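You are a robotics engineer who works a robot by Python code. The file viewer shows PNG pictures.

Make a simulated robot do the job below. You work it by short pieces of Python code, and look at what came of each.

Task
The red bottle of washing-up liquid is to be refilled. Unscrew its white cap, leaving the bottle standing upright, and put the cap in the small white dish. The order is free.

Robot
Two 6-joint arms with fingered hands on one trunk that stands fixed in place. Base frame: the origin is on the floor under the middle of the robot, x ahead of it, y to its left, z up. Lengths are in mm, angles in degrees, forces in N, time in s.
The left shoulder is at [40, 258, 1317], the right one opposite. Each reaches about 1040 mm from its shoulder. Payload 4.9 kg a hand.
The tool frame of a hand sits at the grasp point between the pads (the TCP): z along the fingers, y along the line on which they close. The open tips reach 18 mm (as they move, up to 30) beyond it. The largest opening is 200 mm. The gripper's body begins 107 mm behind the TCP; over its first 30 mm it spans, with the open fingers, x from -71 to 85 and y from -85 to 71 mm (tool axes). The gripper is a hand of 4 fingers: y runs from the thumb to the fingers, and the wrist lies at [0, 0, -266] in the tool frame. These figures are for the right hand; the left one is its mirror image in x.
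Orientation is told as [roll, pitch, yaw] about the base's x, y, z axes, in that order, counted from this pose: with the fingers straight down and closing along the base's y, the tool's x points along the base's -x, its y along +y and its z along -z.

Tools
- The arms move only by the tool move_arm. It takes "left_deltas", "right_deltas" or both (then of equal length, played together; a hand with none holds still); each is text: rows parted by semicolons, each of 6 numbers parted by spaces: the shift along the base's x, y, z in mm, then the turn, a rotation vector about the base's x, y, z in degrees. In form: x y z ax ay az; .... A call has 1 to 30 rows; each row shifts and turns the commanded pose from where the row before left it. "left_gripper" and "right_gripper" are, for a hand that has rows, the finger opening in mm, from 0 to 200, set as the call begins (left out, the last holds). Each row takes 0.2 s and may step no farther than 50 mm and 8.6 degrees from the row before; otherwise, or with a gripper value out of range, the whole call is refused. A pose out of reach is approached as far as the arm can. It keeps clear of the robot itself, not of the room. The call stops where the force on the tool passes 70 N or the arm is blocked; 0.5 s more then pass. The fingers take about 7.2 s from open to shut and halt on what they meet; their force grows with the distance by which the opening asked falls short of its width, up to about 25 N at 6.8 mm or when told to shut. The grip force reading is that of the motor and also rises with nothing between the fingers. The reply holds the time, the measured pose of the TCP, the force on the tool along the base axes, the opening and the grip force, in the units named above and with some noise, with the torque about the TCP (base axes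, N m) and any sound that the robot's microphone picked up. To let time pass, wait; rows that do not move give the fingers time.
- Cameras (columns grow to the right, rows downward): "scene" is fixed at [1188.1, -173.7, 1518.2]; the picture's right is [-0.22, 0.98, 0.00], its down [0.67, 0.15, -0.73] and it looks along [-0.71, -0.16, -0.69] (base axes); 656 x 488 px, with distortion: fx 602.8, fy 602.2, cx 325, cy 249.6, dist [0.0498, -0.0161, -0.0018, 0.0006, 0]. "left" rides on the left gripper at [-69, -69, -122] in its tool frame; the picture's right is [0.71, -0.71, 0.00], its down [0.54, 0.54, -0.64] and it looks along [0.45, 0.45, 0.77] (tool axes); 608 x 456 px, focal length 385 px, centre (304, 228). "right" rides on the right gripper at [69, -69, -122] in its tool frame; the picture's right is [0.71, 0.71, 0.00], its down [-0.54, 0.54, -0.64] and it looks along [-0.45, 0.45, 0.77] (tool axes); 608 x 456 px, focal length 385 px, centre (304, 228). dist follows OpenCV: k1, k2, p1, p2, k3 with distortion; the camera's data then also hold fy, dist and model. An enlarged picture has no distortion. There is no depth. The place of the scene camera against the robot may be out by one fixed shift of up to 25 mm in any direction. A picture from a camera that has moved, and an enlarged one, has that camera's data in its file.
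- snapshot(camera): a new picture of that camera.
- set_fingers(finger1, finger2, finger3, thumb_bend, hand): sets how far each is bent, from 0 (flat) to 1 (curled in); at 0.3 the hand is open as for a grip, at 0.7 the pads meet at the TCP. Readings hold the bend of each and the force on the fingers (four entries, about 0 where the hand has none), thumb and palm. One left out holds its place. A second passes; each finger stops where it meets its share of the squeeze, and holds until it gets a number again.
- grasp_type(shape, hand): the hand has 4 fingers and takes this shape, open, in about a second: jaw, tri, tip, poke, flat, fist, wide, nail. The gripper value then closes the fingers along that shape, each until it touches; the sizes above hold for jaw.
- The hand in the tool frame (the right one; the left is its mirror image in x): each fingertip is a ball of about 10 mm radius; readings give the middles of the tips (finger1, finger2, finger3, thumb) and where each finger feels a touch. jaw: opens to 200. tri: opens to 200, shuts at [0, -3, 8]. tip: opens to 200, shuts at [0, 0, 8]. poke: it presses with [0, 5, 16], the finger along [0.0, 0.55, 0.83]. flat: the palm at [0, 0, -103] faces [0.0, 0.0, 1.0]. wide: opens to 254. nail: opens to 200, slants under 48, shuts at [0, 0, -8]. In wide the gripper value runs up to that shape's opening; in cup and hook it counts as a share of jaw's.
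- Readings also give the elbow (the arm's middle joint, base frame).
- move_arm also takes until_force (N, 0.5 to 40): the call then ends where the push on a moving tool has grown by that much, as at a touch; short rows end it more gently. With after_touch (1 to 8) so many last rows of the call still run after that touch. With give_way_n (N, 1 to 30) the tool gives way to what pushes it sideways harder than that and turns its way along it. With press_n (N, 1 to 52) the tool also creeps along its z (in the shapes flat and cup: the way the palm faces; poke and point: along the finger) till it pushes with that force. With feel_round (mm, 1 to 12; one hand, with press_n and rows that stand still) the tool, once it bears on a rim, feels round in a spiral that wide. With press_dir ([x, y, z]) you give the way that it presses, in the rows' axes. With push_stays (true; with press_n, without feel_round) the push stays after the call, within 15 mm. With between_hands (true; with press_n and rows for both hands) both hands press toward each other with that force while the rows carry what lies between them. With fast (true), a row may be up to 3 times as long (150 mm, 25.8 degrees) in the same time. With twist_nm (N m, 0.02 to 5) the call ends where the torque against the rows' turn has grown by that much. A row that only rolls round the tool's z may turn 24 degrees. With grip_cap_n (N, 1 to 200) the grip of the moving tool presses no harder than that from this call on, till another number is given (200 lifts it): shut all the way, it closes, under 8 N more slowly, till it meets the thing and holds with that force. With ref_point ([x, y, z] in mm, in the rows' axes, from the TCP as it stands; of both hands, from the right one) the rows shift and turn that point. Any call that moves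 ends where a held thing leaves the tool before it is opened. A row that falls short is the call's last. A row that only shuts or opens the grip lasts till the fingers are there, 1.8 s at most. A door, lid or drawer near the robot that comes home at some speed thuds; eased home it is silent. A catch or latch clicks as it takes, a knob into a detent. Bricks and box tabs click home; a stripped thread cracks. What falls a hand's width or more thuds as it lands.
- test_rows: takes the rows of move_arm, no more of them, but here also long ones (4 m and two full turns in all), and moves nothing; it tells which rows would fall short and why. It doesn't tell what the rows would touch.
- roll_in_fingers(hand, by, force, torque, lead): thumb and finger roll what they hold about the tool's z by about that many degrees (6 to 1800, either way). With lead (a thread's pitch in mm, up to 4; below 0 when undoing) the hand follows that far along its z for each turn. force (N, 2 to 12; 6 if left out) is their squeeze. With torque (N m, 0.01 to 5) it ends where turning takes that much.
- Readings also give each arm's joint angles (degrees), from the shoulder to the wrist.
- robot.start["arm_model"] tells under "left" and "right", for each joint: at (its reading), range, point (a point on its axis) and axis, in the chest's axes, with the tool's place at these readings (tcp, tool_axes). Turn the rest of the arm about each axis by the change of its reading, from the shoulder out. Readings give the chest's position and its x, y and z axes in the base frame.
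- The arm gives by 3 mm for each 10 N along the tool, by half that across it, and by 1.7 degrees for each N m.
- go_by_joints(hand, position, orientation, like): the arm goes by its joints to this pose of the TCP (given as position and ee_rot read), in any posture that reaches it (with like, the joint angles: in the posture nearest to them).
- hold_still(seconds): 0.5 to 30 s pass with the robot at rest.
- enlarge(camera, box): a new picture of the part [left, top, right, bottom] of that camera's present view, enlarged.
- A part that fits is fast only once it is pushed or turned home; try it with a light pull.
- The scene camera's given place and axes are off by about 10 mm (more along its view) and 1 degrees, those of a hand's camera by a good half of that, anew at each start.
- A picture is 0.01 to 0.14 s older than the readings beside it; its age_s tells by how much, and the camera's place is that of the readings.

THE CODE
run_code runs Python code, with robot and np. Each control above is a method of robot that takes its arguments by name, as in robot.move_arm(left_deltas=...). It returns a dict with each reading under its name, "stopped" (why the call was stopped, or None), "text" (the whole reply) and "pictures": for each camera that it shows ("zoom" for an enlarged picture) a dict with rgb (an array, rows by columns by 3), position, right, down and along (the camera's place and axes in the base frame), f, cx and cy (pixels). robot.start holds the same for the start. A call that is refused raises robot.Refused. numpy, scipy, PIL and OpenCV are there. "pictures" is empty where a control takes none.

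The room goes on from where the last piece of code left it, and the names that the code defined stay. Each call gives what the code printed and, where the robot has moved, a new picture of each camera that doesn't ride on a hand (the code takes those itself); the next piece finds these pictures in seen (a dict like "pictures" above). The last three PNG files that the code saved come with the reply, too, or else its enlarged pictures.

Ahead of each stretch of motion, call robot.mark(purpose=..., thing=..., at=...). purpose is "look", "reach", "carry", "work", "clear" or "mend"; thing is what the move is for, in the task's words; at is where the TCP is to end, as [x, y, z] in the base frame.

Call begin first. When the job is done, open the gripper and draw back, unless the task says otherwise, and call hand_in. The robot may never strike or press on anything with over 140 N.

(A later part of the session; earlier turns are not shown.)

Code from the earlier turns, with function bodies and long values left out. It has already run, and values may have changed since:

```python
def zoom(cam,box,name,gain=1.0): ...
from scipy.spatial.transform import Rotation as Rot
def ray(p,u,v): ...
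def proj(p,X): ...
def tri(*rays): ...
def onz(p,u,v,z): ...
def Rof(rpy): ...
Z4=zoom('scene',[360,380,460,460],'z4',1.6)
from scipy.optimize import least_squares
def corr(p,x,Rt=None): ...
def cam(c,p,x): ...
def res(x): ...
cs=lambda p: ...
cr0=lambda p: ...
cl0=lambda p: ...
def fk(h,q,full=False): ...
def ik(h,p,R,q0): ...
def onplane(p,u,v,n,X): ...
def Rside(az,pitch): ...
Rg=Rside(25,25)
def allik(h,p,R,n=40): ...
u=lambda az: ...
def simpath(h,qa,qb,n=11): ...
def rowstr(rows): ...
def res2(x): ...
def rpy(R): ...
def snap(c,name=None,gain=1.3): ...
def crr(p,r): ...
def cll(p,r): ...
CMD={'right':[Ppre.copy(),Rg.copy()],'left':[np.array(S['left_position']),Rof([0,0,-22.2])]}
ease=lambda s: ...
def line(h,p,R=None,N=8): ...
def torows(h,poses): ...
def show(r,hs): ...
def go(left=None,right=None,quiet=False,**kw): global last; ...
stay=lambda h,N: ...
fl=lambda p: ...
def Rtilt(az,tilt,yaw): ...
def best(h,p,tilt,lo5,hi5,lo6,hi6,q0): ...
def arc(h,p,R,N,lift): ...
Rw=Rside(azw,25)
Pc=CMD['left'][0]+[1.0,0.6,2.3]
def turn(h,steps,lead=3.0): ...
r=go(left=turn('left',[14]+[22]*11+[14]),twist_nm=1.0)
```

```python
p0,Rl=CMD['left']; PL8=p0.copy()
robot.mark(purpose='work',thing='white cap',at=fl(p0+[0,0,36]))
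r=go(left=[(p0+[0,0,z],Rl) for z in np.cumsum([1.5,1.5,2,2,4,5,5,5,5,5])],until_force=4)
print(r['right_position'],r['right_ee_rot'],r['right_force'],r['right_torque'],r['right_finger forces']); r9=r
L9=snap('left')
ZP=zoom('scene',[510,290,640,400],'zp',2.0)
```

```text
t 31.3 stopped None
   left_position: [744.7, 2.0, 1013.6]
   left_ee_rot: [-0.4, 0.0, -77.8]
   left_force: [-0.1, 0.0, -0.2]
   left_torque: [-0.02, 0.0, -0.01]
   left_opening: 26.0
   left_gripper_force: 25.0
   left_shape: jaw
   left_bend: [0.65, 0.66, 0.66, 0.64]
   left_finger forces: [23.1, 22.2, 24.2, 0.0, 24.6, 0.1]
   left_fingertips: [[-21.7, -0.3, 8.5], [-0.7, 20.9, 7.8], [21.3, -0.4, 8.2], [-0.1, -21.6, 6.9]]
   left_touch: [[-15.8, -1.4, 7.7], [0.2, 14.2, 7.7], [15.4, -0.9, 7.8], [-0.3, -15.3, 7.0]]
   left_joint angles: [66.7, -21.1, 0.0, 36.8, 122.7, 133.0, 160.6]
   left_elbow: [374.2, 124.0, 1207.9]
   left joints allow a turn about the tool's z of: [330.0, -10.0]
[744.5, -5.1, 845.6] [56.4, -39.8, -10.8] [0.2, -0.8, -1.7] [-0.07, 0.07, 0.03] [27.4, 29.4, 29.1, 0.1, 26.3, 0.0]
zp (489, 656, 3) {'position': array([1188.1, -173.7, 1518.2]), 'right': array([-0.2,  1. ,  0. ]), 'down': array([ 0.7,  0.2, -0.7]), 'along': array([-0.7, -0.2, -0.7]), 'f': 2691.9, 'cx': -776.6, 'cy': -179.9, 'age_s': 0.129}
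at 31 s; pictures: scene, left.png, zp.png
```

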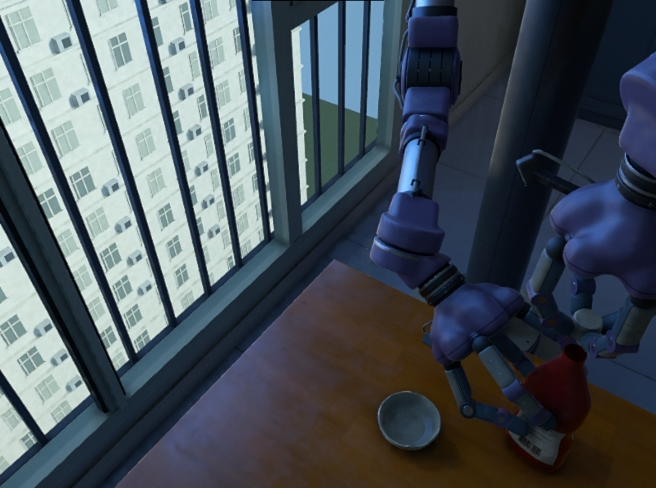

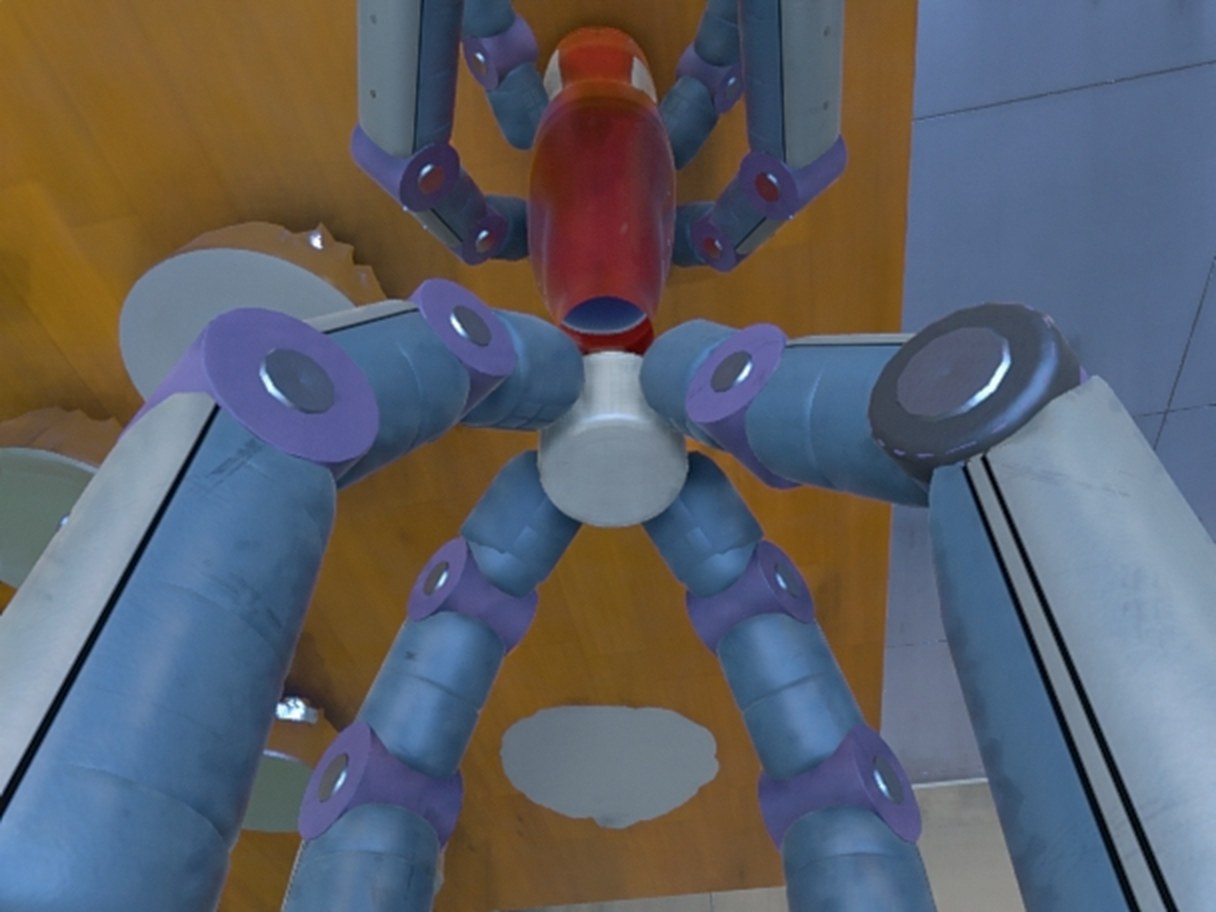

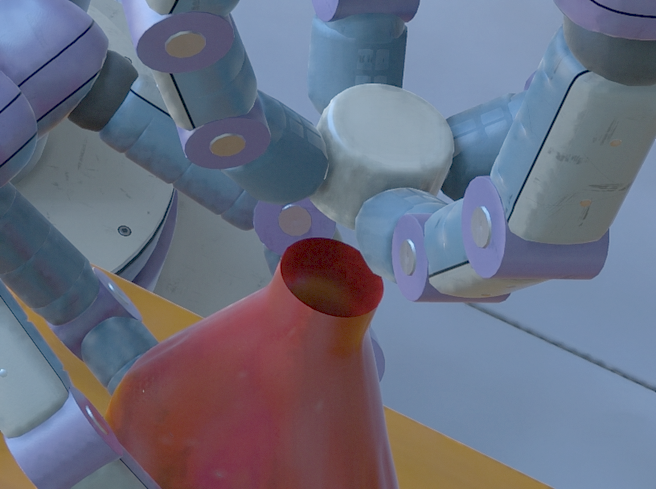

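```python
RL=Rof(r9['left_ee_rot']);PL=np.array(r9['left_position'])
c=cll(L9,r9)
def tp(uv,nrm,w=11):
    return RL.T@(onplane(c,uv[0]/2,uv[1]/2,RL@np.array(nrm,float),PL-w*RL@np.array(nrm,float))-PL)
for w in(10,11,12): print(w,'distal',tp((469,324),[0,1,0],w),tp((437,577),[1,0,0],w),'mid',tp((297,379),[0,1,0],w),tp((334,777),[1,0,0],w))
print('cap in tool',RL.T@(tri(ray(c,612/2,439/2),ray(cs(ZP),386,156))[0]-PL))
# dish rim fit
rim=[(131,222),(145,160),(200,100),(305,71),(400,95),(480,160),(515,255),(490,335),(430,395),(335,417),(240,392),(160,320)]
Q=np.array([onz(cs(Z4),*uv,776)[:2] for uv in rim]); s=least_squares(lambda x:np.linalg.norm(Q-x[:2],axis=1)-x[2],[760,-165,43]);print('rim',s.x,s.fun)
qA=np.array(r9['left_joint angles'])
for yaw in (-14.5,75.5,165.5,-104.5):
    Rd=Rtilt(-59.5,34,yaw)
    print(yaw,'cam',Rd@[-69,-69,-122],ik('left',np.array([758,-161,805]),Rd,[50,-22,0,24,28,-60,0]),ik('left',np.array([755,-156,880]),Rd,[50,-22,0,24,28,-60,0]))
```

```text
10 distal [-43.7 -10.   -8.7] [-10.   42.9  -9. ] mid [-62.5 -10.  -44.4] [-10.   64.4 -45.4]
11 distal [-44.1 -11.  -10.5] [-11.   41.  -10.7] mid [-62.6 -11.  -45.6] [-11.   62.3 -46.6]
12 distal [-44.6 -12.  -12.3] [-12.   39.2 -12.5] mid [-62.8 -12.  -46.8] [-12.   60.1 -47.7]
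cap in tool [-0.6 -1.6  5.4]
rim [ 758.7 -166.6   42.7] [-0.3  0.2  0.3  0.2 -0.3 -0.1  0.3 -0.5  0.3  0.4  0.  -0.4]
-14.5 cam [  6.4 -10.9 155.7] (array([ 64.7, -22.4,   0. ,   2. ,  31.6, -51.4,  96.8]), 7.4) (array([ 71. , -22.7,   0. ,   2. ,  34.9, -61.2, 102.8]), 32.1)
75.5 cam [ 49.5 108.3 101.1] (array([  50.3,  -23. ,    0. ,   27.4,   28.5,  -65.1, -166.2]), 1.9) (array([  48.2,  -23. ,    0. ,   41.6,   34.4,  -81.3, -159.5]), 17.8)
165.5 cam [-75.7 128.5  46.6] (array([ 50.3, -23. ,   0. ,  27.4,  28.5, -65. , -76.2]), 1.8) (array([ 48.2, -23. ,   0. ,  41.6,  34.4, -81.3, -69.5]), 17.8)
-104.5 cam [-118.7    9.3  101.1] (array([ 50.3, -23. ,   0. ,  27.4,  28.5, -65. ,  13.8]), 1.8) (array([ 48.2, -23. ,   0. ,  41.6,  34.3, -81.3,  20.5]), 17.7)
at 31 s; pictures: none, as the robot has not moved
```

```python
from scipy.optimize import minimize
def mintilt(p,j2=-22.3,j4=14):
    I=[0,1,3,4,5]
    def Q(x): q=np.zeros(7);q[I]=x;return q
    s=minimize(lambda x:100*fk('left',Q(x))[1][2,2],[52,-22,22,28,-62],bounds=[(0,120),(j2,0),(j4,90),(-60,100),(-160,0)],constraints={'type':'eq','fun':lambda x:fk('left',Q(x))[0]-p},method='SLSQP',options={'maxiter':300})
    R=fk('left',Q(s.x))[1]
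    return Q(s.x),round(float(np.degrees(np.arccos(-R[2,2]))),1),round(float(np.degrees(np.arctan2(R[1,2],R[0,2]))),1)
for p in [(760,-166,797),(760,-166,815),(757,-160,840),(755,-150,860),(750,-140,880)]:
    for j2 in (-22.8,-22,-21):
        q,tilt,az=mintilt(np.array(p),j2)
        Rd=Rtilt(az,tilt,az+45)
        row=np.r_[np.array(p)-CMD['left'][0],np.degrees(Rot.from_matrix(Rd@CMD['left'][1].T).as_rotvec())]
        print(p,q,tilt,az,robot.test_rows(left_deltas=rowstr([row]))['text'].split('\n')[0][34:])
```

```text
(760, -166, 797) [ 57.5 -22.8   0.   14.   29.  -58.    0. ] 33.2 -60.7 (row 1: joint 6 at its end (1 is at the shoulder); short by 244.0 mm and 61.0 degrees; no clear posture reaches the last pose from here)
(760, -166, 797) [ 57.3 -22.    0.   14.   33.  -57.8   0. ] 35.2 -63.2 (row 1: joint 6 at its end (1 is at the shoulder); short by 242.0 mm and 60.0 degrees; no clear posture reaches the last pose from here)
(760, -166, 797) [ 56.8 -21.    0.   14.   38.2 -57.5   0. ] 38.1 -65.7 (row 1: joint 6 at its end (1 is at the shoulder); short by 242.0 mm and 60.0 degrees; no clear posture reaches the last pose from here)
(760, -166, 815) [ 59.3 -22.8   0.   14.   30.9 -62.3   0. ] 32.1 -63.9 (row 1: joint 6 at its end (1 is at the shoulder); short by 230.0 mm and 58.0 degrees; no clear posture reaches the last pose from here)
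(760, -166, 815) [ 59.1 -22.    0.   14.   34.7 -62.2   0. ] 34.2 -66.3 (row 1: joint 6 at its end (1 is at the shoulder); short by 229.0 mm and 57.0 degrees; no clear posture reaches the last pose from here)
(760, -166, 815) [ 58.6 -21.    0.   14.   39.5 -61.9   0. ] 37.1 -68.8 (row 1: joint 6 at its end (1 is at the shoulder); short by 228.0 mm and 57.0 degrees; no clear posture reaches the last pose from here)
(757, -160, 840) [ 62.1 -22.8   0.   14.   32.8 -69.9   0. ] 29.2 -68.9 (row 1: joint 6 at its end (1 is at the shoulder); short by 208.0 mm and 53.0 degrees; no clear posture reaches the last pose from here)
(757, -160, 840) [ 61.8 -22.    0.   14.   36.2 -69.7   0. ] 31.3 -71.4 (row 1: joint 6 at its end (1 is at the shoulder); short by 206.0 mm and 52.0 degrees; no clear posture reaches the last pose from here)
(757, -160, 840) [ 61.4 -21.    0.   14.   40.5 -69.5   0. ] 34.2 -73.8 (row 1: joint 6 at its end (1 is at the shoulder); short by 206.0 mm and 51.0 degrees; no clear posture reaches the last pose from here)
(755, -150, 860) [ 64.4 -22.8   0.   14.   33.4 -76.1   0. ] 26.0 -72.3 (row 1: joint 6 at its end (1 is at the shoulder); short by 187.0 mm and 48.0 degrees; no clear posture reaches the last pose from here)
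(755, -150, 860) [ 64.2 -22.    0.   14.   36.5 -76.    0. ] 28.1 -74.9 (row 1: joint 6 at its end (1 is at the shoulder); short by 187.0 mm and 47.0 degrees; no clear posture reaches the last pose from here)
(755, -150, 860) [ 63.8 -21.    0.   14.   40.5 -75.8   0. ] 30.9 -77.5 (row 1: joint 6 at its end (1 is at the shoulder); short by 186.0 mm and 47.0 degrees; another posture of the arm reaches the last pose)
(750, -140, 880) [ 66.6 -22.8   0.   14.   34.7 -82.8   0. ] 22.9 -77.4 (row 1: joint 6 at its end (1 is at the shoulder); short by 167.0 mm and 43.0 degrees; no clear posture reaches the last pose from here)
(750, -140, 880) [ 66.4 -22.    0.   14.   37.7 -82.7   0. ] 25.1 -80.0 (row 1: joint 6 at its end (1 is at the shoulder); short by 164.0 mm and 41.0 degrees; no clear posture reaches the last pose from here)
(750, -140, 880) [ 66.  -21.    0.   14.   41.4 -82.5   0. ] 27.9 -82.5 (row 1: joint 6 at its end (1 is at the shoulder); short by 164.0 mm and 41.0 degrees; another posture of the arm reaches the last pose)
at 31 s; pictures: scene
```

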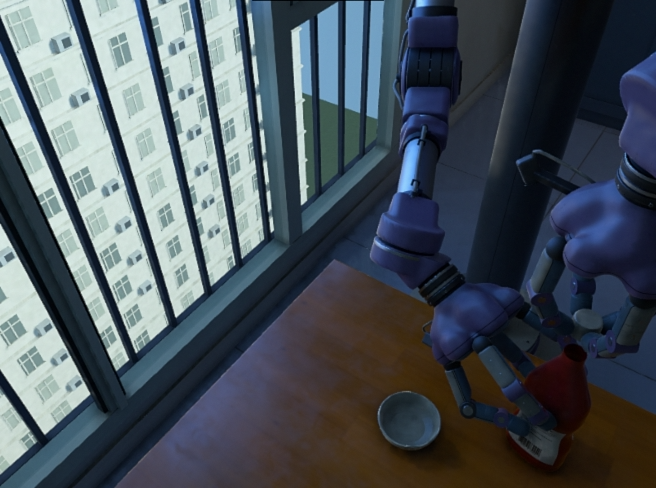

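```python
qB,tB,aB=mintilt(np.array([757,-155,865]),-20.3,16); RB=Rtilt(aB,tB,aB+45); qB,e=ik('left',np.array([757,-155,865]),RB,qB+[0,0,0,0,0,0,100]);print(qB,e,tB,aB)
qA,e=ik('left',*CMD['left'],qA);print(qA,e)
simpath('left',qA,qB)
N=22; sM=0.45
pl=[fk('left',qA+(qB-qA)*sM*ease(s)) for s in np.arange(1,N+1)/N]
# early extra lift of the left so that it keeps ahead of the rising bottle
pl=[(p+[0,0,40*ease(min(1,(i+1)/6))*(1-ease(np.clip((i-6)/15,0,1)))],R) for i,(p,R) in enumerate(pl)]
CMD['right']=[np.array([744.8,-4.8,846.3]),Rw]
PH=np.array([807.0,-385.6,851.0])
pr=arc('right',PH,Rg,N,52)
for (a,_),(b,_) in zip(pl,pr): print(a,b+[0,0,127],round(np.linalg.norm(a-b-[0,0,127])))
print(np.abs(np.array(torows('left',pl))).max(0))
print(robot.test_rows(left_deltas=rowstr(torows('left',pl)),right_deltas=rowstr(torows('right',pr)))['text'])
simpath('left',qA+(qB-qA)*sM,qB,6)
```

```text
[ 62.5 -20.3   0.   16.   44.6 -76.   87.2] 0.0 34.6 -78.6
[ 66.7 -21.    0.   37.  122.8 132.6 160.5] 0.0
0.0 tcp [ 746.5    3.1 1014.5] z [-0. -0. -1.] wall elb 252 wr 275 hand 175 minz 997 dev 0
0.1 tcp [ 819.7   74.4 1015.4] z [ 0.3  0.3 -0.9] wall elb 252 wr 274 hand 266 minz 963 dev 90
0.2 tcp [ 889.5  119.1 1049.9] z [ 0.5  0.4 -0.7] wall elb 252 wr 273 hand 354 minz 960 dev 158
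0.3 tcp [ 948.8  125.1 1101.1] z [ 0.8  0.5 -0.5] wall elb 252 wr 271 hand 409 minz 986 dev 210
0.4 tcp [ 991.1   89.9 1148.7] z [ 0.9  0.4 -0.2] wall elb 252 wr 270 hand 367 minz 1032 dev 255
0.5 tcp [1010.6   22.  1173.6] z [ 1.   0.1 -0. ] wall elb 253 wr 268 hand 314 minz 1080 dev 289
0.6 tcp [1003.6  -61.5 1163.5] z [ 1.  -0.2  0. ] wall elb 253 wr 267 hand 204 minz 1055 dev 301
0.7 tcp [ 969.6 -138.7 1115.7] z [ 0.9 -0.5 -0.1] wall elb 253 wr 265 hand 103 minz 994 dev 280
0.8 tcp [ 911.7 -188.2 1038.1] z [ 0.7 -0.7 -0.3] wall elb 253 wr 263 hand 54 minz 926 dev 218
0.9 tcp [ 837.2 -195.2  947.6] z [ 0.4 -0.7 -0.6] wall elb 253 wr 261 hand 23 minz 859 dev 120
1.0 tcp [ 757. -155.  865.] z [ 0.1 -0.6 -0.8] wall elb 253 wr 259 hand 19 minz 802 dev 0
[ 748.5    5.2 1017. ] [744.8  -4.8 976. ] 42
[ 754.1   11.3 1023.1] [744.8  -5.  983. ] 44
[ 763.2   20.8 1031.2] [745.6  -9.7 992.6] 52
[ 775.2   33.1 1039.8] [ 747.3  -20.2 1003.3] 70
[ 789.9   47.5 1047.4] [ 749.9  -35.8 1013.3] 98
[ 806.7   63.1 1052.5] [ 753.1  -55.7 1021.1] 134
[ 825.3   79.  1057.1] [ 757.   -79.3 1025.1] 175
[ 845.1   94.  1064. ] [ 761.3 -105.7 1025.3] 220
[ 865.5  107.1 1072.7] [ 766.  -134.3 1025.3] 265
[ 885.8  117.6 1083.2] [ 770.9 -164.4 1025.3] 310
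[ 905.6  124.5 1094.9] [ 775.9 -195.2 1025.3] 352
[ 924.2  127.6 1107.2] [ 780.9 -226.  1025.3] 390
[ 941.3  126.8 1119.4] [ 785.8 -256.1 1025.3] 424
[ 956.3  122.4 1130.8] [ 790.5 -284.7 1025.3] 452
[ 969.2  115.  1140.9] [ 794.8 -311.1 1025.1] 475
[ 979.7  105.4 1149.1] [ 798.7 -334.7 1021.5] 493
[ 988.1   94.7 1155.4] [ 801.9 -354.6 1014.4] 506
[ 994.4   83.9 1159.8] [ 804.5 -370.2 1005.3] 516
[ 998.8   74.1 1162.5] [ 806.2 -380.7  995.6] 521
[1001.8   66.2 1164.1] [ 807.  -385.4  986.8] 523
[1003.4   61.  1164.8] [ 807.  -385.6  980.4] 522
[1004.    59.1 1165. ] [ 807.  -385.6  978. ] 521
[20.4 15.8 12.3  7.   3.   5.6]
every row is in reach
left fingertips at the last pose, as now bent (base frame): [[1007.0, 70.0, 1144.0], [1015.0, 42.0, 1154.0], [1015.0, 53.0, 1183.0], [1007.0, 80.0, 1173.0]]
right fingertips at the last pose, as now bent (base frame): [[793.0, -361.0, 831.0], [809.0, -350.0, 871.0], [834.0, -404.0, 870.0], [813.0, -412.0, 824.0]]
0.0 tcp [1004.    59.1 1165. ] z [ 1.   0.2 -0.1] wall elb 252 wr 269 hand 341 minz 1057 dev 0
0.2 tcp [1009.7  -27.6 1172.2] z [ 1.  -0.1  0. ] wall elb 253 wr 267 hand 254 minz 1075 dev 80
0.4 tcp [ 982.5 -117.5 1133.7] z [ 0.9 -0.4 -0.1] wall elb 253 wr 265 hand 129 minz 1014 dev 137
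0.6 tcp [ 924.9 -181.3 1055.3] z [ 0.7 -0.7 -0.3] wall elb 253 wr 263 hand 59 minz 940 dev 146
0.8 tcp [ 845.1 -196.7  956.6] z [ 0.4 -0.7 -0.6] wall elb 253 wr 261 hand 28 minz 865 dev 98
1.0 tcp [ 757. -155.  865.] z [ 0.1 -0.6 -0.8] wall elb 253 wr 259 hand 19 minz 802 dev 0
at 31 s; pictures: scene
```

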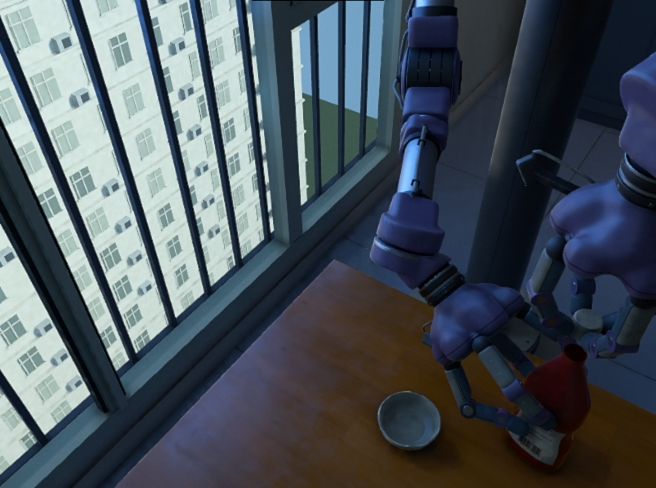

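```python
qM=np.array([62,-20.3,0,27,115,35,125.])
pl=[fk('left',qA+(qM-qA)*ease(s)) for s in np.arange(1,N+1)/N]
pl=[(p+[0,0,40*ease(min(1,(i+1)/6))*(1-ease(np.clip((i-6)/15,0,1)))],R) for i,(p,R) in enumerate(pl)]
PH=np.array([805.5,-386.0,851.0]); pr=arc('right',PH,Rg,N,52)
gap=[round(np.linalg.norm(a-b-[0,0,127])) for (a,_),(b,_) in zip(pl,pr)];print(gap,np.array([p for p,R in pl])[::3])
simpath('left',qM,qB,6)
t=robot.test_rows(left_deltas=rowstr(torows('left',pl)),right_deltas=rowstr(torows('right',pr)))['text'];print(t)
if 'fall short' not in t and min(gap)>=40:
    robot.mark(purpose='carry',thing='red bottle of washing-up liquid',at=fl(PH-[0,0,5]))
    r=go(left=pl,right=pr)
    if not r['stopped']:
        r=go(right=[(PH-[0,0,1.3*i],Rg) for i in range(1,10)],until_force=6)
    r10=r
    ZQ=zoom('scene',[165,280,335,470],'zq',2.0)
```

```text
[42, 42, 47, 60, 82, 112, 147, 185, 224, 262, 299, 333, 364, 390, 412, 429, 443, 452, 457, 458, 456, 456] [[ 748.2    4.6 1016.8]
 [ 772.1   23.8 1035.1]
 [ 818.    53.3 1038.7]
 [ 875.3   75.3 1040. ]
 [ 929.1   76.6 1047.6]
 [ 966.9   57.8 1056.6]
 [ 985.6   33.3 1061.7]
 [ 990.6   21.8 1062.8]]
0.0 tcp [ 990.6   21.8 1062.8] z [ 0.9  0.1 -0.3] wall elb 253 wr 271 hand 280 minz 945 dev 0
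0.2 tcp [1001.1  -38.8 1111.1] z [ 1.  -0.1 -0.1] wall elb 253 wr 269 hand 238 minz 1013 dev 78
0.4 tcp [ 973.9 -122.9 1110.4] z [ 0.9 -0.5 -0.1] wall elb 253 wr 266 hand 128 minz 998 dev 142
0.6 tcp [ 915.  -190.9 1053.9] z [ 0.7 -0.7 -0.2] wall elb 253 wr 264 hand 42 minz 934 dev 158
0.8 tcp [ 837.1 -207.2  960. ] z [ 0.4 -0.8 -0.5] wall elb 253 wr 261 hand 22 minz 862 dev 108
1.0 tcp [ 757. -155.  865.] z [ 0.1 -0.6 -0.8] wall elb 253 wr 259 hand 19 minz 802 dev 0
every row is in reach
left fingertips at the last pose, as now bent (base frame): [[990.0, 24.0, 1039.0], [998.0, 1.0, 1057.0], [1004.0, 21.0, 1079.0], [995.0, 44.0, 1062.0]]
right fingertips at the last pose, as now bent (base frame): [[792.0, -362.0, 831.0], [808.0, -350.0, 871.0], [833.0, -405.0, 870.0], [812.0, -412.0, 824.0]]
t 36.2 stopped None
   left_position: [989.3, 22.7, 1062.5]
   left_ee_rot: [-17.1, 69.2, 166.9]
   left_force: [-0.4, 0.2, -1.2]
   left_torque: [0.03, -0.04, -0.03]
   left_opening: 26.0
   left_gripper_force: 24.6
   left_shape: jaw
   left_bend: [0.65, 0.66, 0.66, 0.64]
   left_finger forces: [23.0, 22.3, 24.3, 0.0, 24.9, 0.1]
   left_fingertips: [[-21.7, -0.3, 8.5], [-0.7, 20.9, 7.8], [21.3, -0.4, 8.2], [-0.1, -21.6, 6.9]]
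   left_touch: [[-15.5, -0.4, 8.0], [0.1, 13.7, 8.1], [15.1, -1.3, 8.4], [0.1, -15.6, 7.4]]
   left_joint angles: [61.3, -20.4, 0.0, 28.3, 115.3, 35.6, 124.2]
   left_elbow: [361.7, 126.4, 1180.4]
   right_position: [806.3, -385.6, 850.7]
   right_ee_rot: [56.9, -39.8, -42.3]
   right_force: [0.3, 0.1, -3.8]
   right_torque: [-0.03, 0.02, -0.02]
   right_opening: 64.5
   right_gripper_force: 24.9
   right_shape: jaw
   right_bend: [0.61, 0.58, 0.59, 0.57]
   right_finger forces: [26.7, 29.2, 29.1, 0.0, 25.5, 0.1]
   right_fingertips: [[33.8, 5.8, 5.3], [4.1, 39.6, 7.0], [-38.0, -2.7, 7.2], [0.4, -38.5, 5.8]]
   right_touch: [[30.2, 0.5, 12.4], [-0.4, 35.1, 6.5], [-32.0, 1.0, 5.5], [5.2, -34.0, 7.5]]
   right_joint angles: [22.3, 23.2, 0.0, 63.0, 87.5, -47.2, -95.1]
   right_elbow: [200.4, -404.5, 1012.8]
   left joints allow a turn about the tool's z of: [290.0, -40.0]
   right joints allow a turn about the tool's z of: [260.0, -70.0]
t 38.2 stopped stopped in row 8 (right hand): the force on the tool changed by as much as was asked; the commanded pose now lies on the row's line, as far along as the tool got
   right_position: [805.8, -385.5, 844.8]
   right_ee_rot: [56.7, -39.7, -42.3]
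   right_force: [1.2, 0.1, -1.3]
   right_torque: [-0.01, 0.06, 0.04]
   right_opening: 64.5
   right_gripper_force: 24.8
   right_shape: jaw
   right_bend: [0.61, 0.58, 0.59, 0.57]
   right_finger forces: [27.5, 29.4, 29.4, 0.0, 26.2, 0.0]
   right_fingertips: [[32.2, 6.2, 5.6], [4.1, 39.6, 7.0], [-38.0, -2.7, 7.2], [0.4, -38.5, 5.8]]
   right_touch: [[28.7, 1.6, 11.9], [0.0, 34.9, 5.4], [-33.0, 1.0, 6.4], [4.8, -33.4, 6.9]]
   right_joint angles: [22.2, 23.0, 0.0, 62.4, 88.0, -46.9, -96.1]
   right_elbow: [201.6, -405.0, 1012.7]
   right joints allow a turn about the tool's z of: [270.0, -70.0]
   stopped in row 8 (right hand): the force on the tool changed by as much as was asked; the commanded pose now lies on the row's line, as far along as the tool got
zq (489, 656, 3) {'position': array([1188.1, -173.7, 1518.2]), 'right': array([-0.2,  1. ,  0. ]), 'down': array([ 0.7,  0.2, -0.7]), 'along': array([-0.7, -0.2, -0.7]), 'f': 1557.0, 'cx': 521.0, 'cy': -78.6, 'age_s': 0.136}
at 38 s; pictures: scene, zq.png
```

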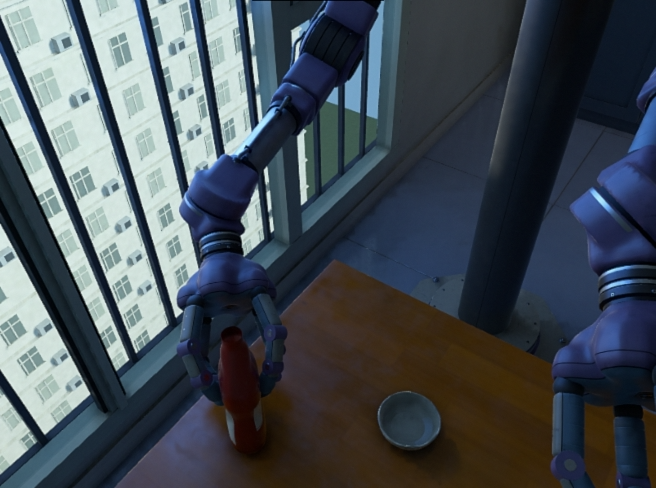

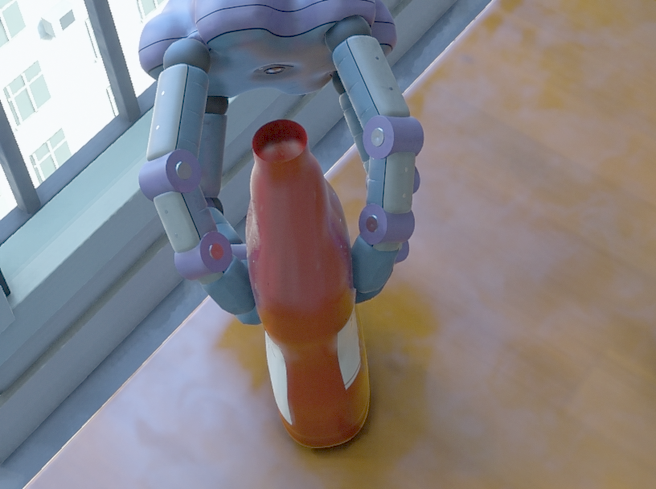

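```python
Pback=CMD['right'][0]-135*Rg[:,2]
robot.mark(purpose='clear',thing='red bottle of washing-up liquid',at=fl(Pback))
r=go(right=stay('right',1),right_gripper=105)
if max(r['right_finger forces'])<0.6 and r['right_opening']>95:
    r=go(right=line('right',Pback,Rg,10),right_gripper=150)
ZQ=zoom('scene',[160,305,320,465],'zq',1.6)
for p in [(760,-168,795),(757,-155,865)]:
    for j2 in (-22.8,-22,-21.3,-20.3):
      for j4 in (10,16):
        q,tilt,az=mintilt(np.array(p),j2,j4)
        Rd=Rtilt(az,tilt,az+45)
        row=np.r_[np.array(p)-CMD['left'][0],np.degrees(Rot.from_matrix(Rd@CMD['left'][1].T).as_rotvec())]
        print(p,q,tilt,az,robot.test_rows(left_deltas=rowstr([row]))['text'].split('\n')[0].split(';')[-1])
```

```text
t 39.4 stopped None
   right_position: [805.8, -385.4, 844.9]
   right_ee_rot: [56.8, -39.7, -42.4]
   right_force: [0.2, -0.3, 0.2]
   right_mean force: [0.3, 0.01, -0.56]
   right_torque: [0.0, -0.01, 0.02]
   right_opening: 105.9
   right_gripper_force: 0.1
   right_shape: jaw
   right_bend: [0.49, 0.49, 0.49, 0.49]
   right_finger forces: [0.0, 0.1, 0.1, 0.1, 0.0, 0.0]
   right_fingertips: [[62.2, 0.2, 8.2], [-0.8, 62.3, 7.6], [-62.5, 0.4, 8.1], [-0.1, -61.7, 7.6]]
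   right_joint angles: [22.2, 23.0, 0.0, 62.3, 88.1, -46.8, -96.3]
   right_elbow: [201.6, -405.0, 1012.7]
   right joints allow a turn about the tool's z of: [270.0, -70.0]
t 41.8 stopped None
   right_position: [693.9, -436.6, 902.1]
   right_ee_rot: [56.3, -40.1, -41.8]
   right_force: [-0.2, -0.5, -0.7]
   right_torque: [0.0, 0.0, 0.06]
   right_opening: 147.7
   right_gripper_force: 0.0
   right_shape: jaw
   right_bend: [0.4, 0.4, 0.4, 0.41]
   right_finger forces: [0.0, 0.1, 0.0, 0.1, 0.1, 0.0]
   right_fingertips: [[84.6, -0.1, 7.9], [-0.2, 85.2, 8.3], [-84.3, 0.0, 8.0], [-0.2, -84.2, 7.2]]
   right_joint angles: [1.4, 41.8, 0.0, 88.0, 96.0, -41.3, -84.1]
   right_elbow: [79.2, -508.0, 1039.7]
   right joints allow a turn about the tool's z of: [250.0, -90.0]
zq (489, 656, 3) {'position': array([1188.1, -173.7, 1518.2]), 'right': array([-0.2,  1. ,  0. ]), 'down': array([ 0.7,  0.2, -0.7]), 'along': array([-0.7, -0.2, -0.7]), 'f': 1848.6, 'cx': 587.9, 'cy': -169.9, 'age_s': 0.105}
(760, -168, 795) [ 59.5 -22.8   0.   10.   29.4 -55.    0. ] 33.5 -60.4  no clear posture reaches the last pose from here)
(760, -168, 795) [ 56.  -22.8   0.   16.   29.3 -57.8   0. ] 34.2 -60.5  no clear posture reaches the last pose from here)
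(760, -168, 795) [ 59.2 -22.    0.   10.   33.6 -54.9   0. ] 35.6 -62.9  no clear posture reaches the last pose from here)
(760, -168, 795) [ 55.7 -22.    0.   16.   33.3 -57.6   0. ] 36.2 -62.8  no clear posture reaches the last pose from here)
(760, -168, 795) [ 58.9 -21.3   0.   10.   37.3 -54.7   0. ] 37.5 -64.7  no clear posture reaches the last pose from here)
(760, -168, 795) [ 55.4 -21.3   0.   16.   37.  -57.4   0. ] 38.2 -64.5  no clear posture reaches the last pose from here)
(760, -168, 795) [ 58.3 -20.3   0.   10.   42.9 -54.5   0. ] 40.6 -66.7  another posture of the arm reaches the last pose)
(760, -168, 795) [ 54.8 -20.3   0.   16.   42.3 -57.    0. ] 41.3 -66.5  another posture of the arm reaches the last pose)
(757, -155, 865) [ 66.9 -22.8   0.   10.   34.4 -73.5   0. ] 26.9 -72.4  no clear posture reaches the last pose from here)
(757, -155, 865) [ 63.4 -22.8   0.   16.   34.5 -76.5   0. ] 27.5 -72.4  no clear posture reaches the last pose from here)
(757, -155, 865) [ 66.6 -22.    0.   10.   37.6 -73.4   0. ] 29.0 -74.9  no clear posture reaches the last pose from here)
(757, -155, 865) [ 63.2 -22.    0.   16.   37.7 -76.4   0. ] 29.6 -74.8  no clear posture reaches the last pose from here)
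(757, -155, 865) [ 66.4 -21.3   0.   10.   40.4 -73.3   0. ] 31.0 -76.7  no clear posture reaches the last pose from here)
(757, -155, 865) [ 62.9 -21.3   0.   16.   40.5 -76.2   0. ] 31.6 -76.6  no clear posture reaches the last pose from here)
(757, -155, 865) [ 65.9 -20.3   0.   10.   44.6 -73.1   0. ] 34.0 -78.8  another posture of the arm reaches the last pose)
(757, -155, 865) [ 62.5 -20.3   0.   16.   44.5 -76.    0. ] 34.6 -78.6  another posture of the arm reaches the last pose)
at 42 s; pictures: scene, zq.png
```

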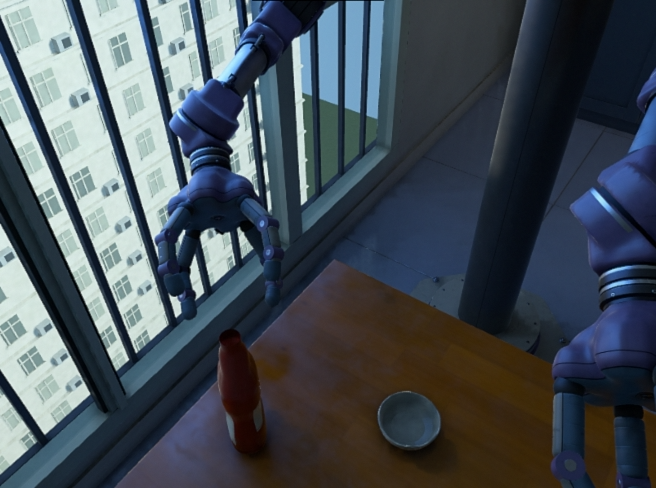

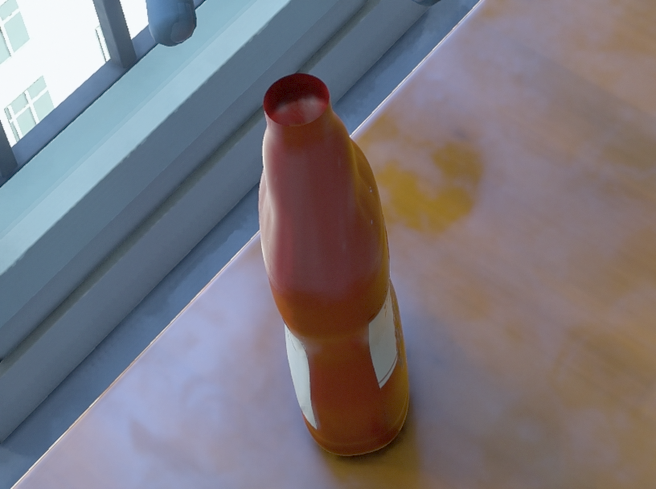

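```python
PB=np.array([757,-160,850.]); qB,tB,aB=mintilt(PB,-20.3,16); RB=Rtilt(aB,tB,-20); qB,e=ik('left',PB,RB,qB+[0,0,0,0,0,0,100]);print(qB,e,tB,aB)
simpath('left',last['left_joint angles'],qB,6)
robot.mark(purpose='carry',thing='white cap',at=[760.0,-166.0,800.0])
r=robot.go_by_joints(hand='left',position=fl(PB),orientation=[float(v) for v in rpy(RB)],like=fl(qB)); last=r; r11=r
show(r,['left']); CMD['left']=[PB.copy(),RB]
L11=snap('left')
ZR=zoom('scene',[340,330,500,460],'zr',1.8)
```

```text
[ 60.8 -20.3   0.   15.9  44.4 -72.1  97.7] 0.0 36.3 -76.5
0.0 tcp [ 989.    22.1 1062. ] z [ 0.9  0.1 -0.3] wall elb 252 wr 270 hand 280 minz 944 dev 0
0.2 tcp [ 999.5  -34.8 1104.5] z [ 1.  -0.1 -0.1] wall elb 252 wr 268 hand 238 minz 1003 dev 72
0.4 tcp [ 974.2 -116.4 1100.5] z [ 0.9 -0.4 -0.1] wall elb 252 wr 265 hand 139 minz 993 dev 133
0.6 tcp [ 917.5 -184.9 1042.8] z [ 0.7 -0.7 -0.2] wall elb 252 wr 262 hand 45 minz 922 dev 150
0.8 tcp [ 839.8 -205.4  947.9] z [ 0.4 -0.8 -0.5] wall elb 252 wr 259 hand 31 minz 842 dev 104
1.0 tcp [ 757. -160.  850.] z [ 0.1 -0.6 -0.8] wall elb 252 wr 256 hand 15 minz 776 dev 0
Traceback (most recent call last):
  File "code33", line 5, in <module>
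    r=robot.go_by_joints(hand='left',position=fl(PB),orientation=[float(v) for v in rpy(RB)],like=fl(qB)); last=r; r11=r
Refused: it found no way there; nothing moved
at 42 s; pictures: scene
```

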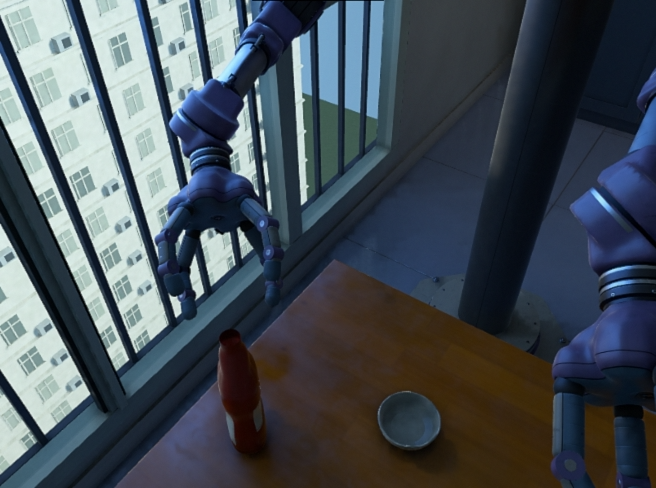

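```python
cands=[[65,-20,0,17,45,-78,98],[66,-19.5,0,18,45,-66,100],[64,-19.5,0,19,48,-50,103],[62,-19.5,0,21,60,-30,108]]
for q in cands:
    PB,RB=fk('left',np.array(q,float)); print(q,PB)
    try:
        r=robot.go_by_joints(hand='left',position=fl(PB),orientation=[float(v) for v in rpy(RB)],like=fl(q))
    except robot.Refused as e:
        print('refused',e); continue
    last=r; r11=r; show(r,['left']); CMD['left']=[PB.copy(),RB]
    L11=snap('left'); break
```

```text
[65, -20, 0, 17, 45, -78, 98] [ 776.9 -149.5  902.1]
refused it found no way there; nothing moved
[66, -19.5, 0, 18, 45, -66, 100] [ 831.5 -157.8  945.8]
refused it found no way there; nothing moved
[64, -19.5, 0, 19, 48, -50, 103] [ 873.4 -170.6  970.8]
refused it found no way there; nothing moved
[62, -19.5, 0, 21, 60, -30, 108] [ 926.4 -163.9 1031.7]
refused it found no way there; nothing moved
at 42 s; pictures: scene
```

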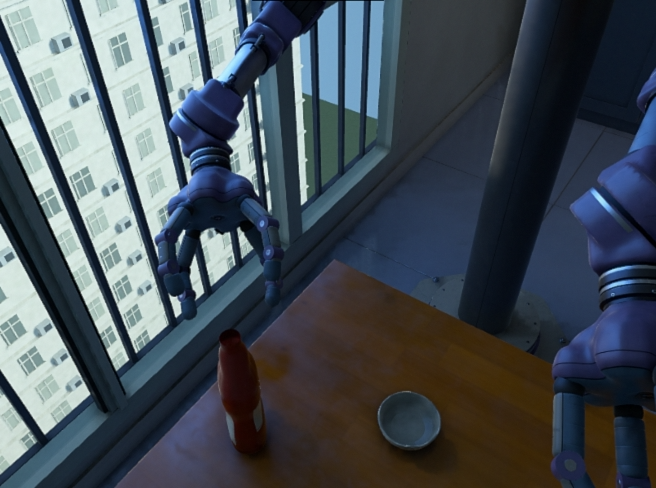

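```python
q0,e=ik('left',*CMD['left'],qM);print(q0,e)
PB=np.array([757,-160,850.]); qB,tB,aB=mintilt(PB,-20.8,16); RB=Rtilt(aB,tB,-20); qB,e=ik('left',PB,RB,qB+[0,0,0,0,0,0,100]);print(qB,e,tB,aB)
for N2 in (22,26,30):
    pl=[fk('left',q0+(qB-q0)*ease(s)) for s in np.arange(1,N2+1)/N2]
    rows=np.array(torows('left',pl));print(N2,np.linalg.norm(rows[:,:3],axis=1).max(),np.linalg.norm(rows[:,3:],axis=1).max())
    print(robot.test_rows(left_deltas=rowstr(rows))['text'])
```

```text
[ 62.  -20.3   0.   27.  115.   35.  125. ] 0.0
[ 61.2 -20.8   0.   15.8  42.2 -72.2  99.1] 0.0 34.7 -75.6
22 39.8813330495569 12.170890843600546
left hand would fall short: row 10, 11, 12, 13, 14, 15, 16, 17, 18, 19, 20, 21, 22 (row 10: the arm would meet the robot's body; short by 30.0 mm and 10.0 degrees; no clear posture reaches the last pose from here)
left fingertips at the last pose, as now bent (base frame): [[777.0, -169.0, 851.0], [765.0, -148.0, 833.0], [737.0, -159.0, 836.0], [748.0, -181.0, 854.0]]
26 33.741772309489924 10.306721537399941
left hand would fall short: row 11, 12, 14, 15, 16, 17, 20, 23, 24, 25, 26 (row 11: the arm would meet the robot's body; short by 7.0 mm and 2.0 degrees; no clear posture reaches the last pose from here)
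left fingertips at the last pose, as now bent (base frame): [[777.0, -169.0, 851.0], [765.0, -148.0, 833.0], [737.0, -159.0, 837.0], [748.0, -181.0, 854.0]]
30 29.270561854631794 8.936970773164754
left hand would fall short: row 12, 13, 14, 16, 17, 18, 19, 20, 21, 22, 23, 24, 26, 27, 28, 29, 30 (row 12: the arm is stretched; short by 10.0 mm and 4.0 degrees; no clear posture reaches the last pose from here)
left fingertips at the last pose, as now bent (base frame): [[776.0, -169.0, 851.0], [764.0, -148.0, 833.0], [737.0, -159.0, 836.0], [748.0, -181.0, 854.0]]
at 42 s; pictures: scene
```

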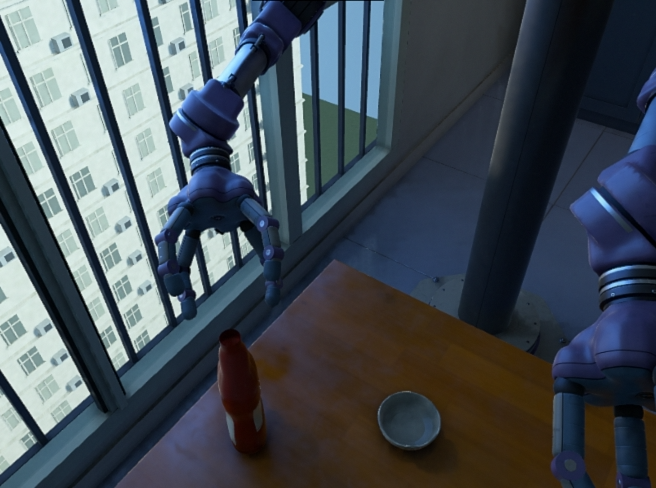

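```python
from scipy.interpolate import PchipInterpolator as PI
def tst(pl): return robot.test_rows(left_deltas=rowstr(torows('left',pl)))['text'].split('\n')[0]
qB,tB,aB=mintilt(PB,-20.0,18); RB=Rtilt(aB,tB,-20); qB,e=ik('left',PB,RB,qB+[0,0,0,0,0,0,100]);print(qB,e,tB,aB)
print('direct',tst([(PB,RB)]))
for j1,j2,j4 in [(61,-20,23),(58,-18,28),(53,-17,38),(48,-14,48)]:
  for j5 in (92,110):
    qS=np.array([j1,j2,0,j4,j5,0,117.])
    f=PI([0,.33,1],[q0,qS,qB])
    pl=[fk('left',f(s)) for s in np.arange(1,31)/30]
    print(qS,tst(pl))
```

```text
[ 59.4 -20.    0.   18.1  45.7 -72.8  97.2] 0.0 37.6 -76.7
direct left hand would fall short: row 1 (row 1: the arm would meet the robot's body; short by 361.0 mm and 173.0 degrees; another posture of the arm reaches the last pose)
[ 61. -20.   0.  23.  92.   0. 117.] every row is in reach
[ 61. -20.   0.  23. 110.   0. 117.] every row is in reach
[ 58. -18.   0.  28.  92.   0. 117.] every row is in reach
[ 58. -18.   0.  28. 110.   0. 117.] every row is in reach
[ 53. -17.   0.  38.  92.   0. 117.] every row is in reach
[ 53. -17.   0.  38. 110.   0. 117.] every row is in reach
[ 48. -14.   0.  48.  92.   0. 117.] every row is in reach
[ 48. -14.   0.  48. 110.   0. 117.] every row is in reach
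at 42 s; pictures: scene
```

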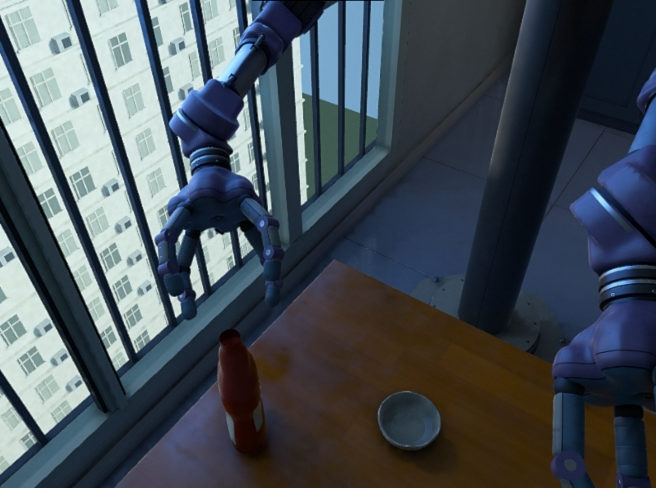

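```python
DC=np.array([759.5,-166.2])
prof=np.array([(0,754),(12,754),(22,754.5),(29,758),(35,765),(38.5,773),(39.5,776.5),(41,777.3),(42.7,776),(50,750.3),(70,750.3),(90,750.3)])
pp=np.array([np.interp(np.linspace(0,8,33),range(12),prof[:,k]) for k in(0,1)]).T
DP=np.array([[DC[0]+r_*np.cos(a),DC[1]+r_*np.sin(a),z] for r_,z in np.r_[pp,prof[9:]] for a in np.linspace(0,2*np.pi,90,endpoint=False)])
from scipy.spatial import cKDTree
KD=cKDTree(DP)
def fingers(dr=0):
    J=np.array([(21.5+dr,7.7,10.5),(42.5+dr*.9,-10.5-dr*.1,12.5),(62.5+dr*.6,-46-dr*.25,14)]);out=[]
    for a in np.radians([0,90,180,270]):
        for s in np.linspace(0,2,13):
            r_,z,rad=[np.interp(s,[0,1,2],J[:,k]) for k in range(3)];out.append((r_*np.cos(a),r_*np.sin(a),z,rad))
    return np.array(out)
CAPP=np.array([(15*np.cos(a),15*np.sin(a),18,0) for a in np.linspace(0,6.28,16)])
def clear(p,R,dr=0):
    F=np.r_[fingers(dr),CAPP];return (KD.query(p+F[:,:3]@R.T)[0]-F[:,3]).min()
for off in (-4,2,8,14):
    p=np.r_[DC,800]+off*u(-66); q,tilt,az=mintilt(p,-19.8,12)
    o=[]
    for roll in (0,22,45):
        Rd=Rtilt(az,tilt,az+roll); z=830
        while clear(np.r_[p[:2],z],Rd,3)>2.5: z-=.5
        o.append(z)
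    print(off,q,tilt,az,o)
qS=np.array([58,-18,0,28,92,0,117.]); f=PI([0,.33,1],[q0,qS,qB]); base=[fk('left',f(s)) for s in np.arange(1,27)/26]
for j2 in (-20.6,-20.2,-19.8,-19.3):
  for j4 in (10,16):
    p=np.r_[DC,803]; q,tilt,az=mintilt(p,j2,j4); Rd=Rtilt(az,tilt,az+45)
    print(q,tilt,az,tst(base+[(p,Rd)]))
```

```text
-4 [ 57.9 -19.8   0.   12.   44.  -58.5   0. ] 40.1 -69.3 [812.5, 810.5, 805.0]
2 [ 57.4 -19.8   0.   12.   45.6 -56.4   0. ] 42.1 -68.3 [814.0, 812.0, 805.5]
8 [ 56.8 -19.8   0.   12.   47.5 -54.2   0. ] 44.3 -67.3 [814.0, 812.0, 806.5]
14 [ 56.1 -19.8   0.   12.   49.8 -51.9   0. ] 46.6 -66.1 [814.0, 811.5, 807.0]
[ 59.5 -20.6   0.   10.   41.1 -57.2   0. ] 38.5 -67.8 left hand would fall short: row 26, 27 (row 26: the arm would meet the robot's body; short by 6.0 mm and 2.0 degrees; no clear posture reaches the last pose from here)
[ 56.  -20.6   0.   16.   40.7 -59.8   0. ] 39.2 -67.6 left hand would fall short: row 26, 27 (row 26: the arm would meet the robot's body; short by 6.0 mm and 2.0 degrees; another posture of the arm reaches the last pose)
[ 59.3 -20.2   0.   10.   43.2 -57.1   0. ] 39.8 -68.5 left hand would fall short: row 26, 27 (row 26: the arm would meet the robot's body; short by 6.0 mm and 2.0 degrees; another posture of the arm reaches the last pose)
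[ 55.8 -20.2   0.   16.   42.8 -59.6   0. ] 40.5 -68.3 left hand would fall short: row 26, 27 (row 26: the arm would meet the robot's body; short by 6.0 mm and 2.0 degrees; another posture of the arm reaches the last pose)
[ 59.  -19.8   0.   10.   45.4 -56.9   0. ] 41.1 -69.2 left hand would fall short: row 26, 27 (row 26: the arm would meet the robot's body; short by 6.0 mm and 2.0 degrees; another posture of the arm reaches the last pose)
[ 55.5 -19.8   0.   16.   44.9 -59.4   0. ] 41.8 -68.9 left hand would fall short: row 26, 27 (row 26: the arm would meet the robot's body; short by 6.0 mm and 2.0 degrees; no clear posture reaches the last pose from here)
[ 58.6 -19.3   0.   10.   48.3 -56.8   0. ] 42.9 -69.8 left hand would fall short: row 26, 27 (row 26: the arm would meet the robot's body; short by 6.0 mm and 2.0 degrees; another posture of the arm reaches the last pose)
[ 55.1 -19.3   0.   16.   47.7 -59.2   0. ] 43.6 -69.6 left hand would fall short: row 26, 27 (row 26: the arm would meet the robot's body; short by 6.0 mm and 2.0 degrees; another posture of the arm reaches the last pose)
at 42 s; pictures: scene
```

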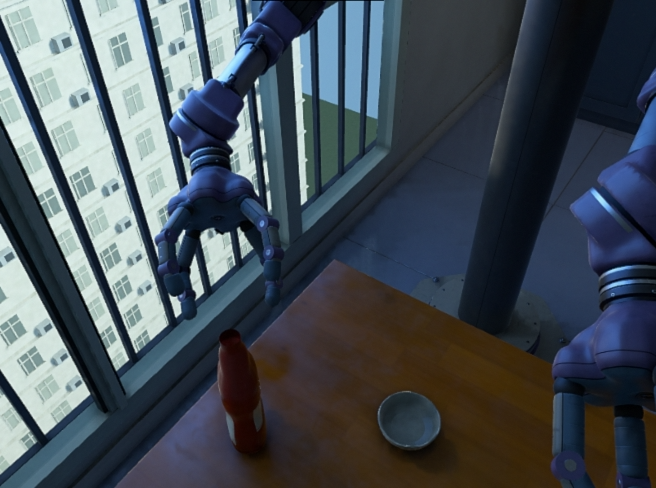

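```python
def plan(j2,j4,off=-3,N3=26,zf=805):
    p=np.r_[DC,zf]+off*u(-68); q,tilt,az=mintilt(p,j2,j4); Rd=Rtilt(az,tilt,az+45); qF,e=ik('left',p,Rd,q+[0,0,0,0,0,0,95])
    p2=p+[0,0,45]-8*u(-68); q,t2,a2=mintilt(p2,j2+.3,j4+2); R2_=Rtilt(a2,t2,az+45); qP,e=ik('left',p2,R2_,q+[0,0,0,0,0,0,95])
    f=PI([0,.33,1],[q0,qS,qP]); base=[fk('left',f(s)) for s in np.arange(1,N3+1)/N3]
    return base,[fk('left',qP+(qF-qP)*s) for s in (.33,.67,1,1)],qP,qF,tilt,az
for j2 in (-20.6,-20,-19.3,-18.5):
  for j4 in (14,20,27):
    b,d,qP,qF,tilt,az=plan(j2,j4); print(qF,tilt,az,tst(b+d))
```

```text
[ 57.5 -20.6   0.   14.3  40.2 -60.7  86.8] 37.9 -68.5 left hand would fall short: row 26, 27, 28, 29 (row 26: the arm would meet the robot's body; short by 20.0 mm and 6.0 degrees; no clear posture reaches the last pose from here)
[ 53.9 -20.6   0.   20.2  40.1 -62.6  88.2] 39.0 -67.8 left hand would fall short: row 25, 26, 27, 28, 29 (row 25: the arm would meet the robot's body; short by 13.0 mm and 3.0 degrees; no clear posture reaches the last pose from here)
[ 49.4 -20.6   0.   27.1  40.6 -63.5  89.1] 41.3 -66.2 left hand would fall short: row 23, 25, 27, 28, 29 (row 23: the arm would meet the robot's body; short by 25.0 mm and 7.0 degrees; no clear posture reaches the last pose from here)
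[ 57.5 -20.    0.   13.7  43.3 -60.2  83.3] 39.7 -69.6 left hand would fall short: row 28, 29 (row 28: the arm would meet the robot's body; short by 3.0 mm and 0.0 degrees; another posture of the arm reaches the last pose)
[ 53.7 -20.    0.   19.9  43.2 -62.2  84.8] 40.9 -68.9 left hand would fall short: row 26, 27, 28, 29 (row 26: the arm would meet the robot's body; short by 10.0 mm and 2.0 degrees; no clear posture reaches the last pose from here)
[ 49.  -20.    0.   27.   43.6 -63.1  86. ] 43.2 -67.1 left hand would fall short: row 24, 25, 26, 27, 28, 29 (row 24: the arm would meet the robot's body; short by 3.0 mm and 1.0 degrees; no clear posture reaches the last pose from here)
[ 56.8 -19.3   0.   14.   47.  -60.   79.4] 42.1 -70.6 every row is in reach
[ 53.1 -19.3   0.   20.1  46.8 -61.8  81.1] 43.3 -69.8 left hand would fall short: row 29 (row 29: the arm would meet the robot's body; short by 14.0 mm and 2.0 degrees; no clear posture reaches the last pose from here)
[ 48.4 -19.3   0.   27.1  47.3 -62.4  82.3] 45.7 -67.9 left hand would fall short: row 25, 26, 27, 28, 29 (row 25: the arm would meet the robot's body; short by 10.0 mm and 3.0 degrees; no clear posture reaches the last pose from here)
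[ 56.1 -18.5   0.   14.1  51.4 -59.7  75.1] 45.0 -71.4 every row is in reach
[ 52.3 -18.5   0.   20.3  51.3 -61.3  76.9] 46.3 -70.5 every row is in reach
[ 47.7 -18.5   0.   27.1  51.8 -61.6  77.9] 48.8 -68.5 left hand would fall short: row 28, 29 (row 28: the arm would meet the robot's body; short by 10.0 mm and 2.0 degrees; no clear posture reaches the last pose from here)
at 42 s; pictures: scene
```

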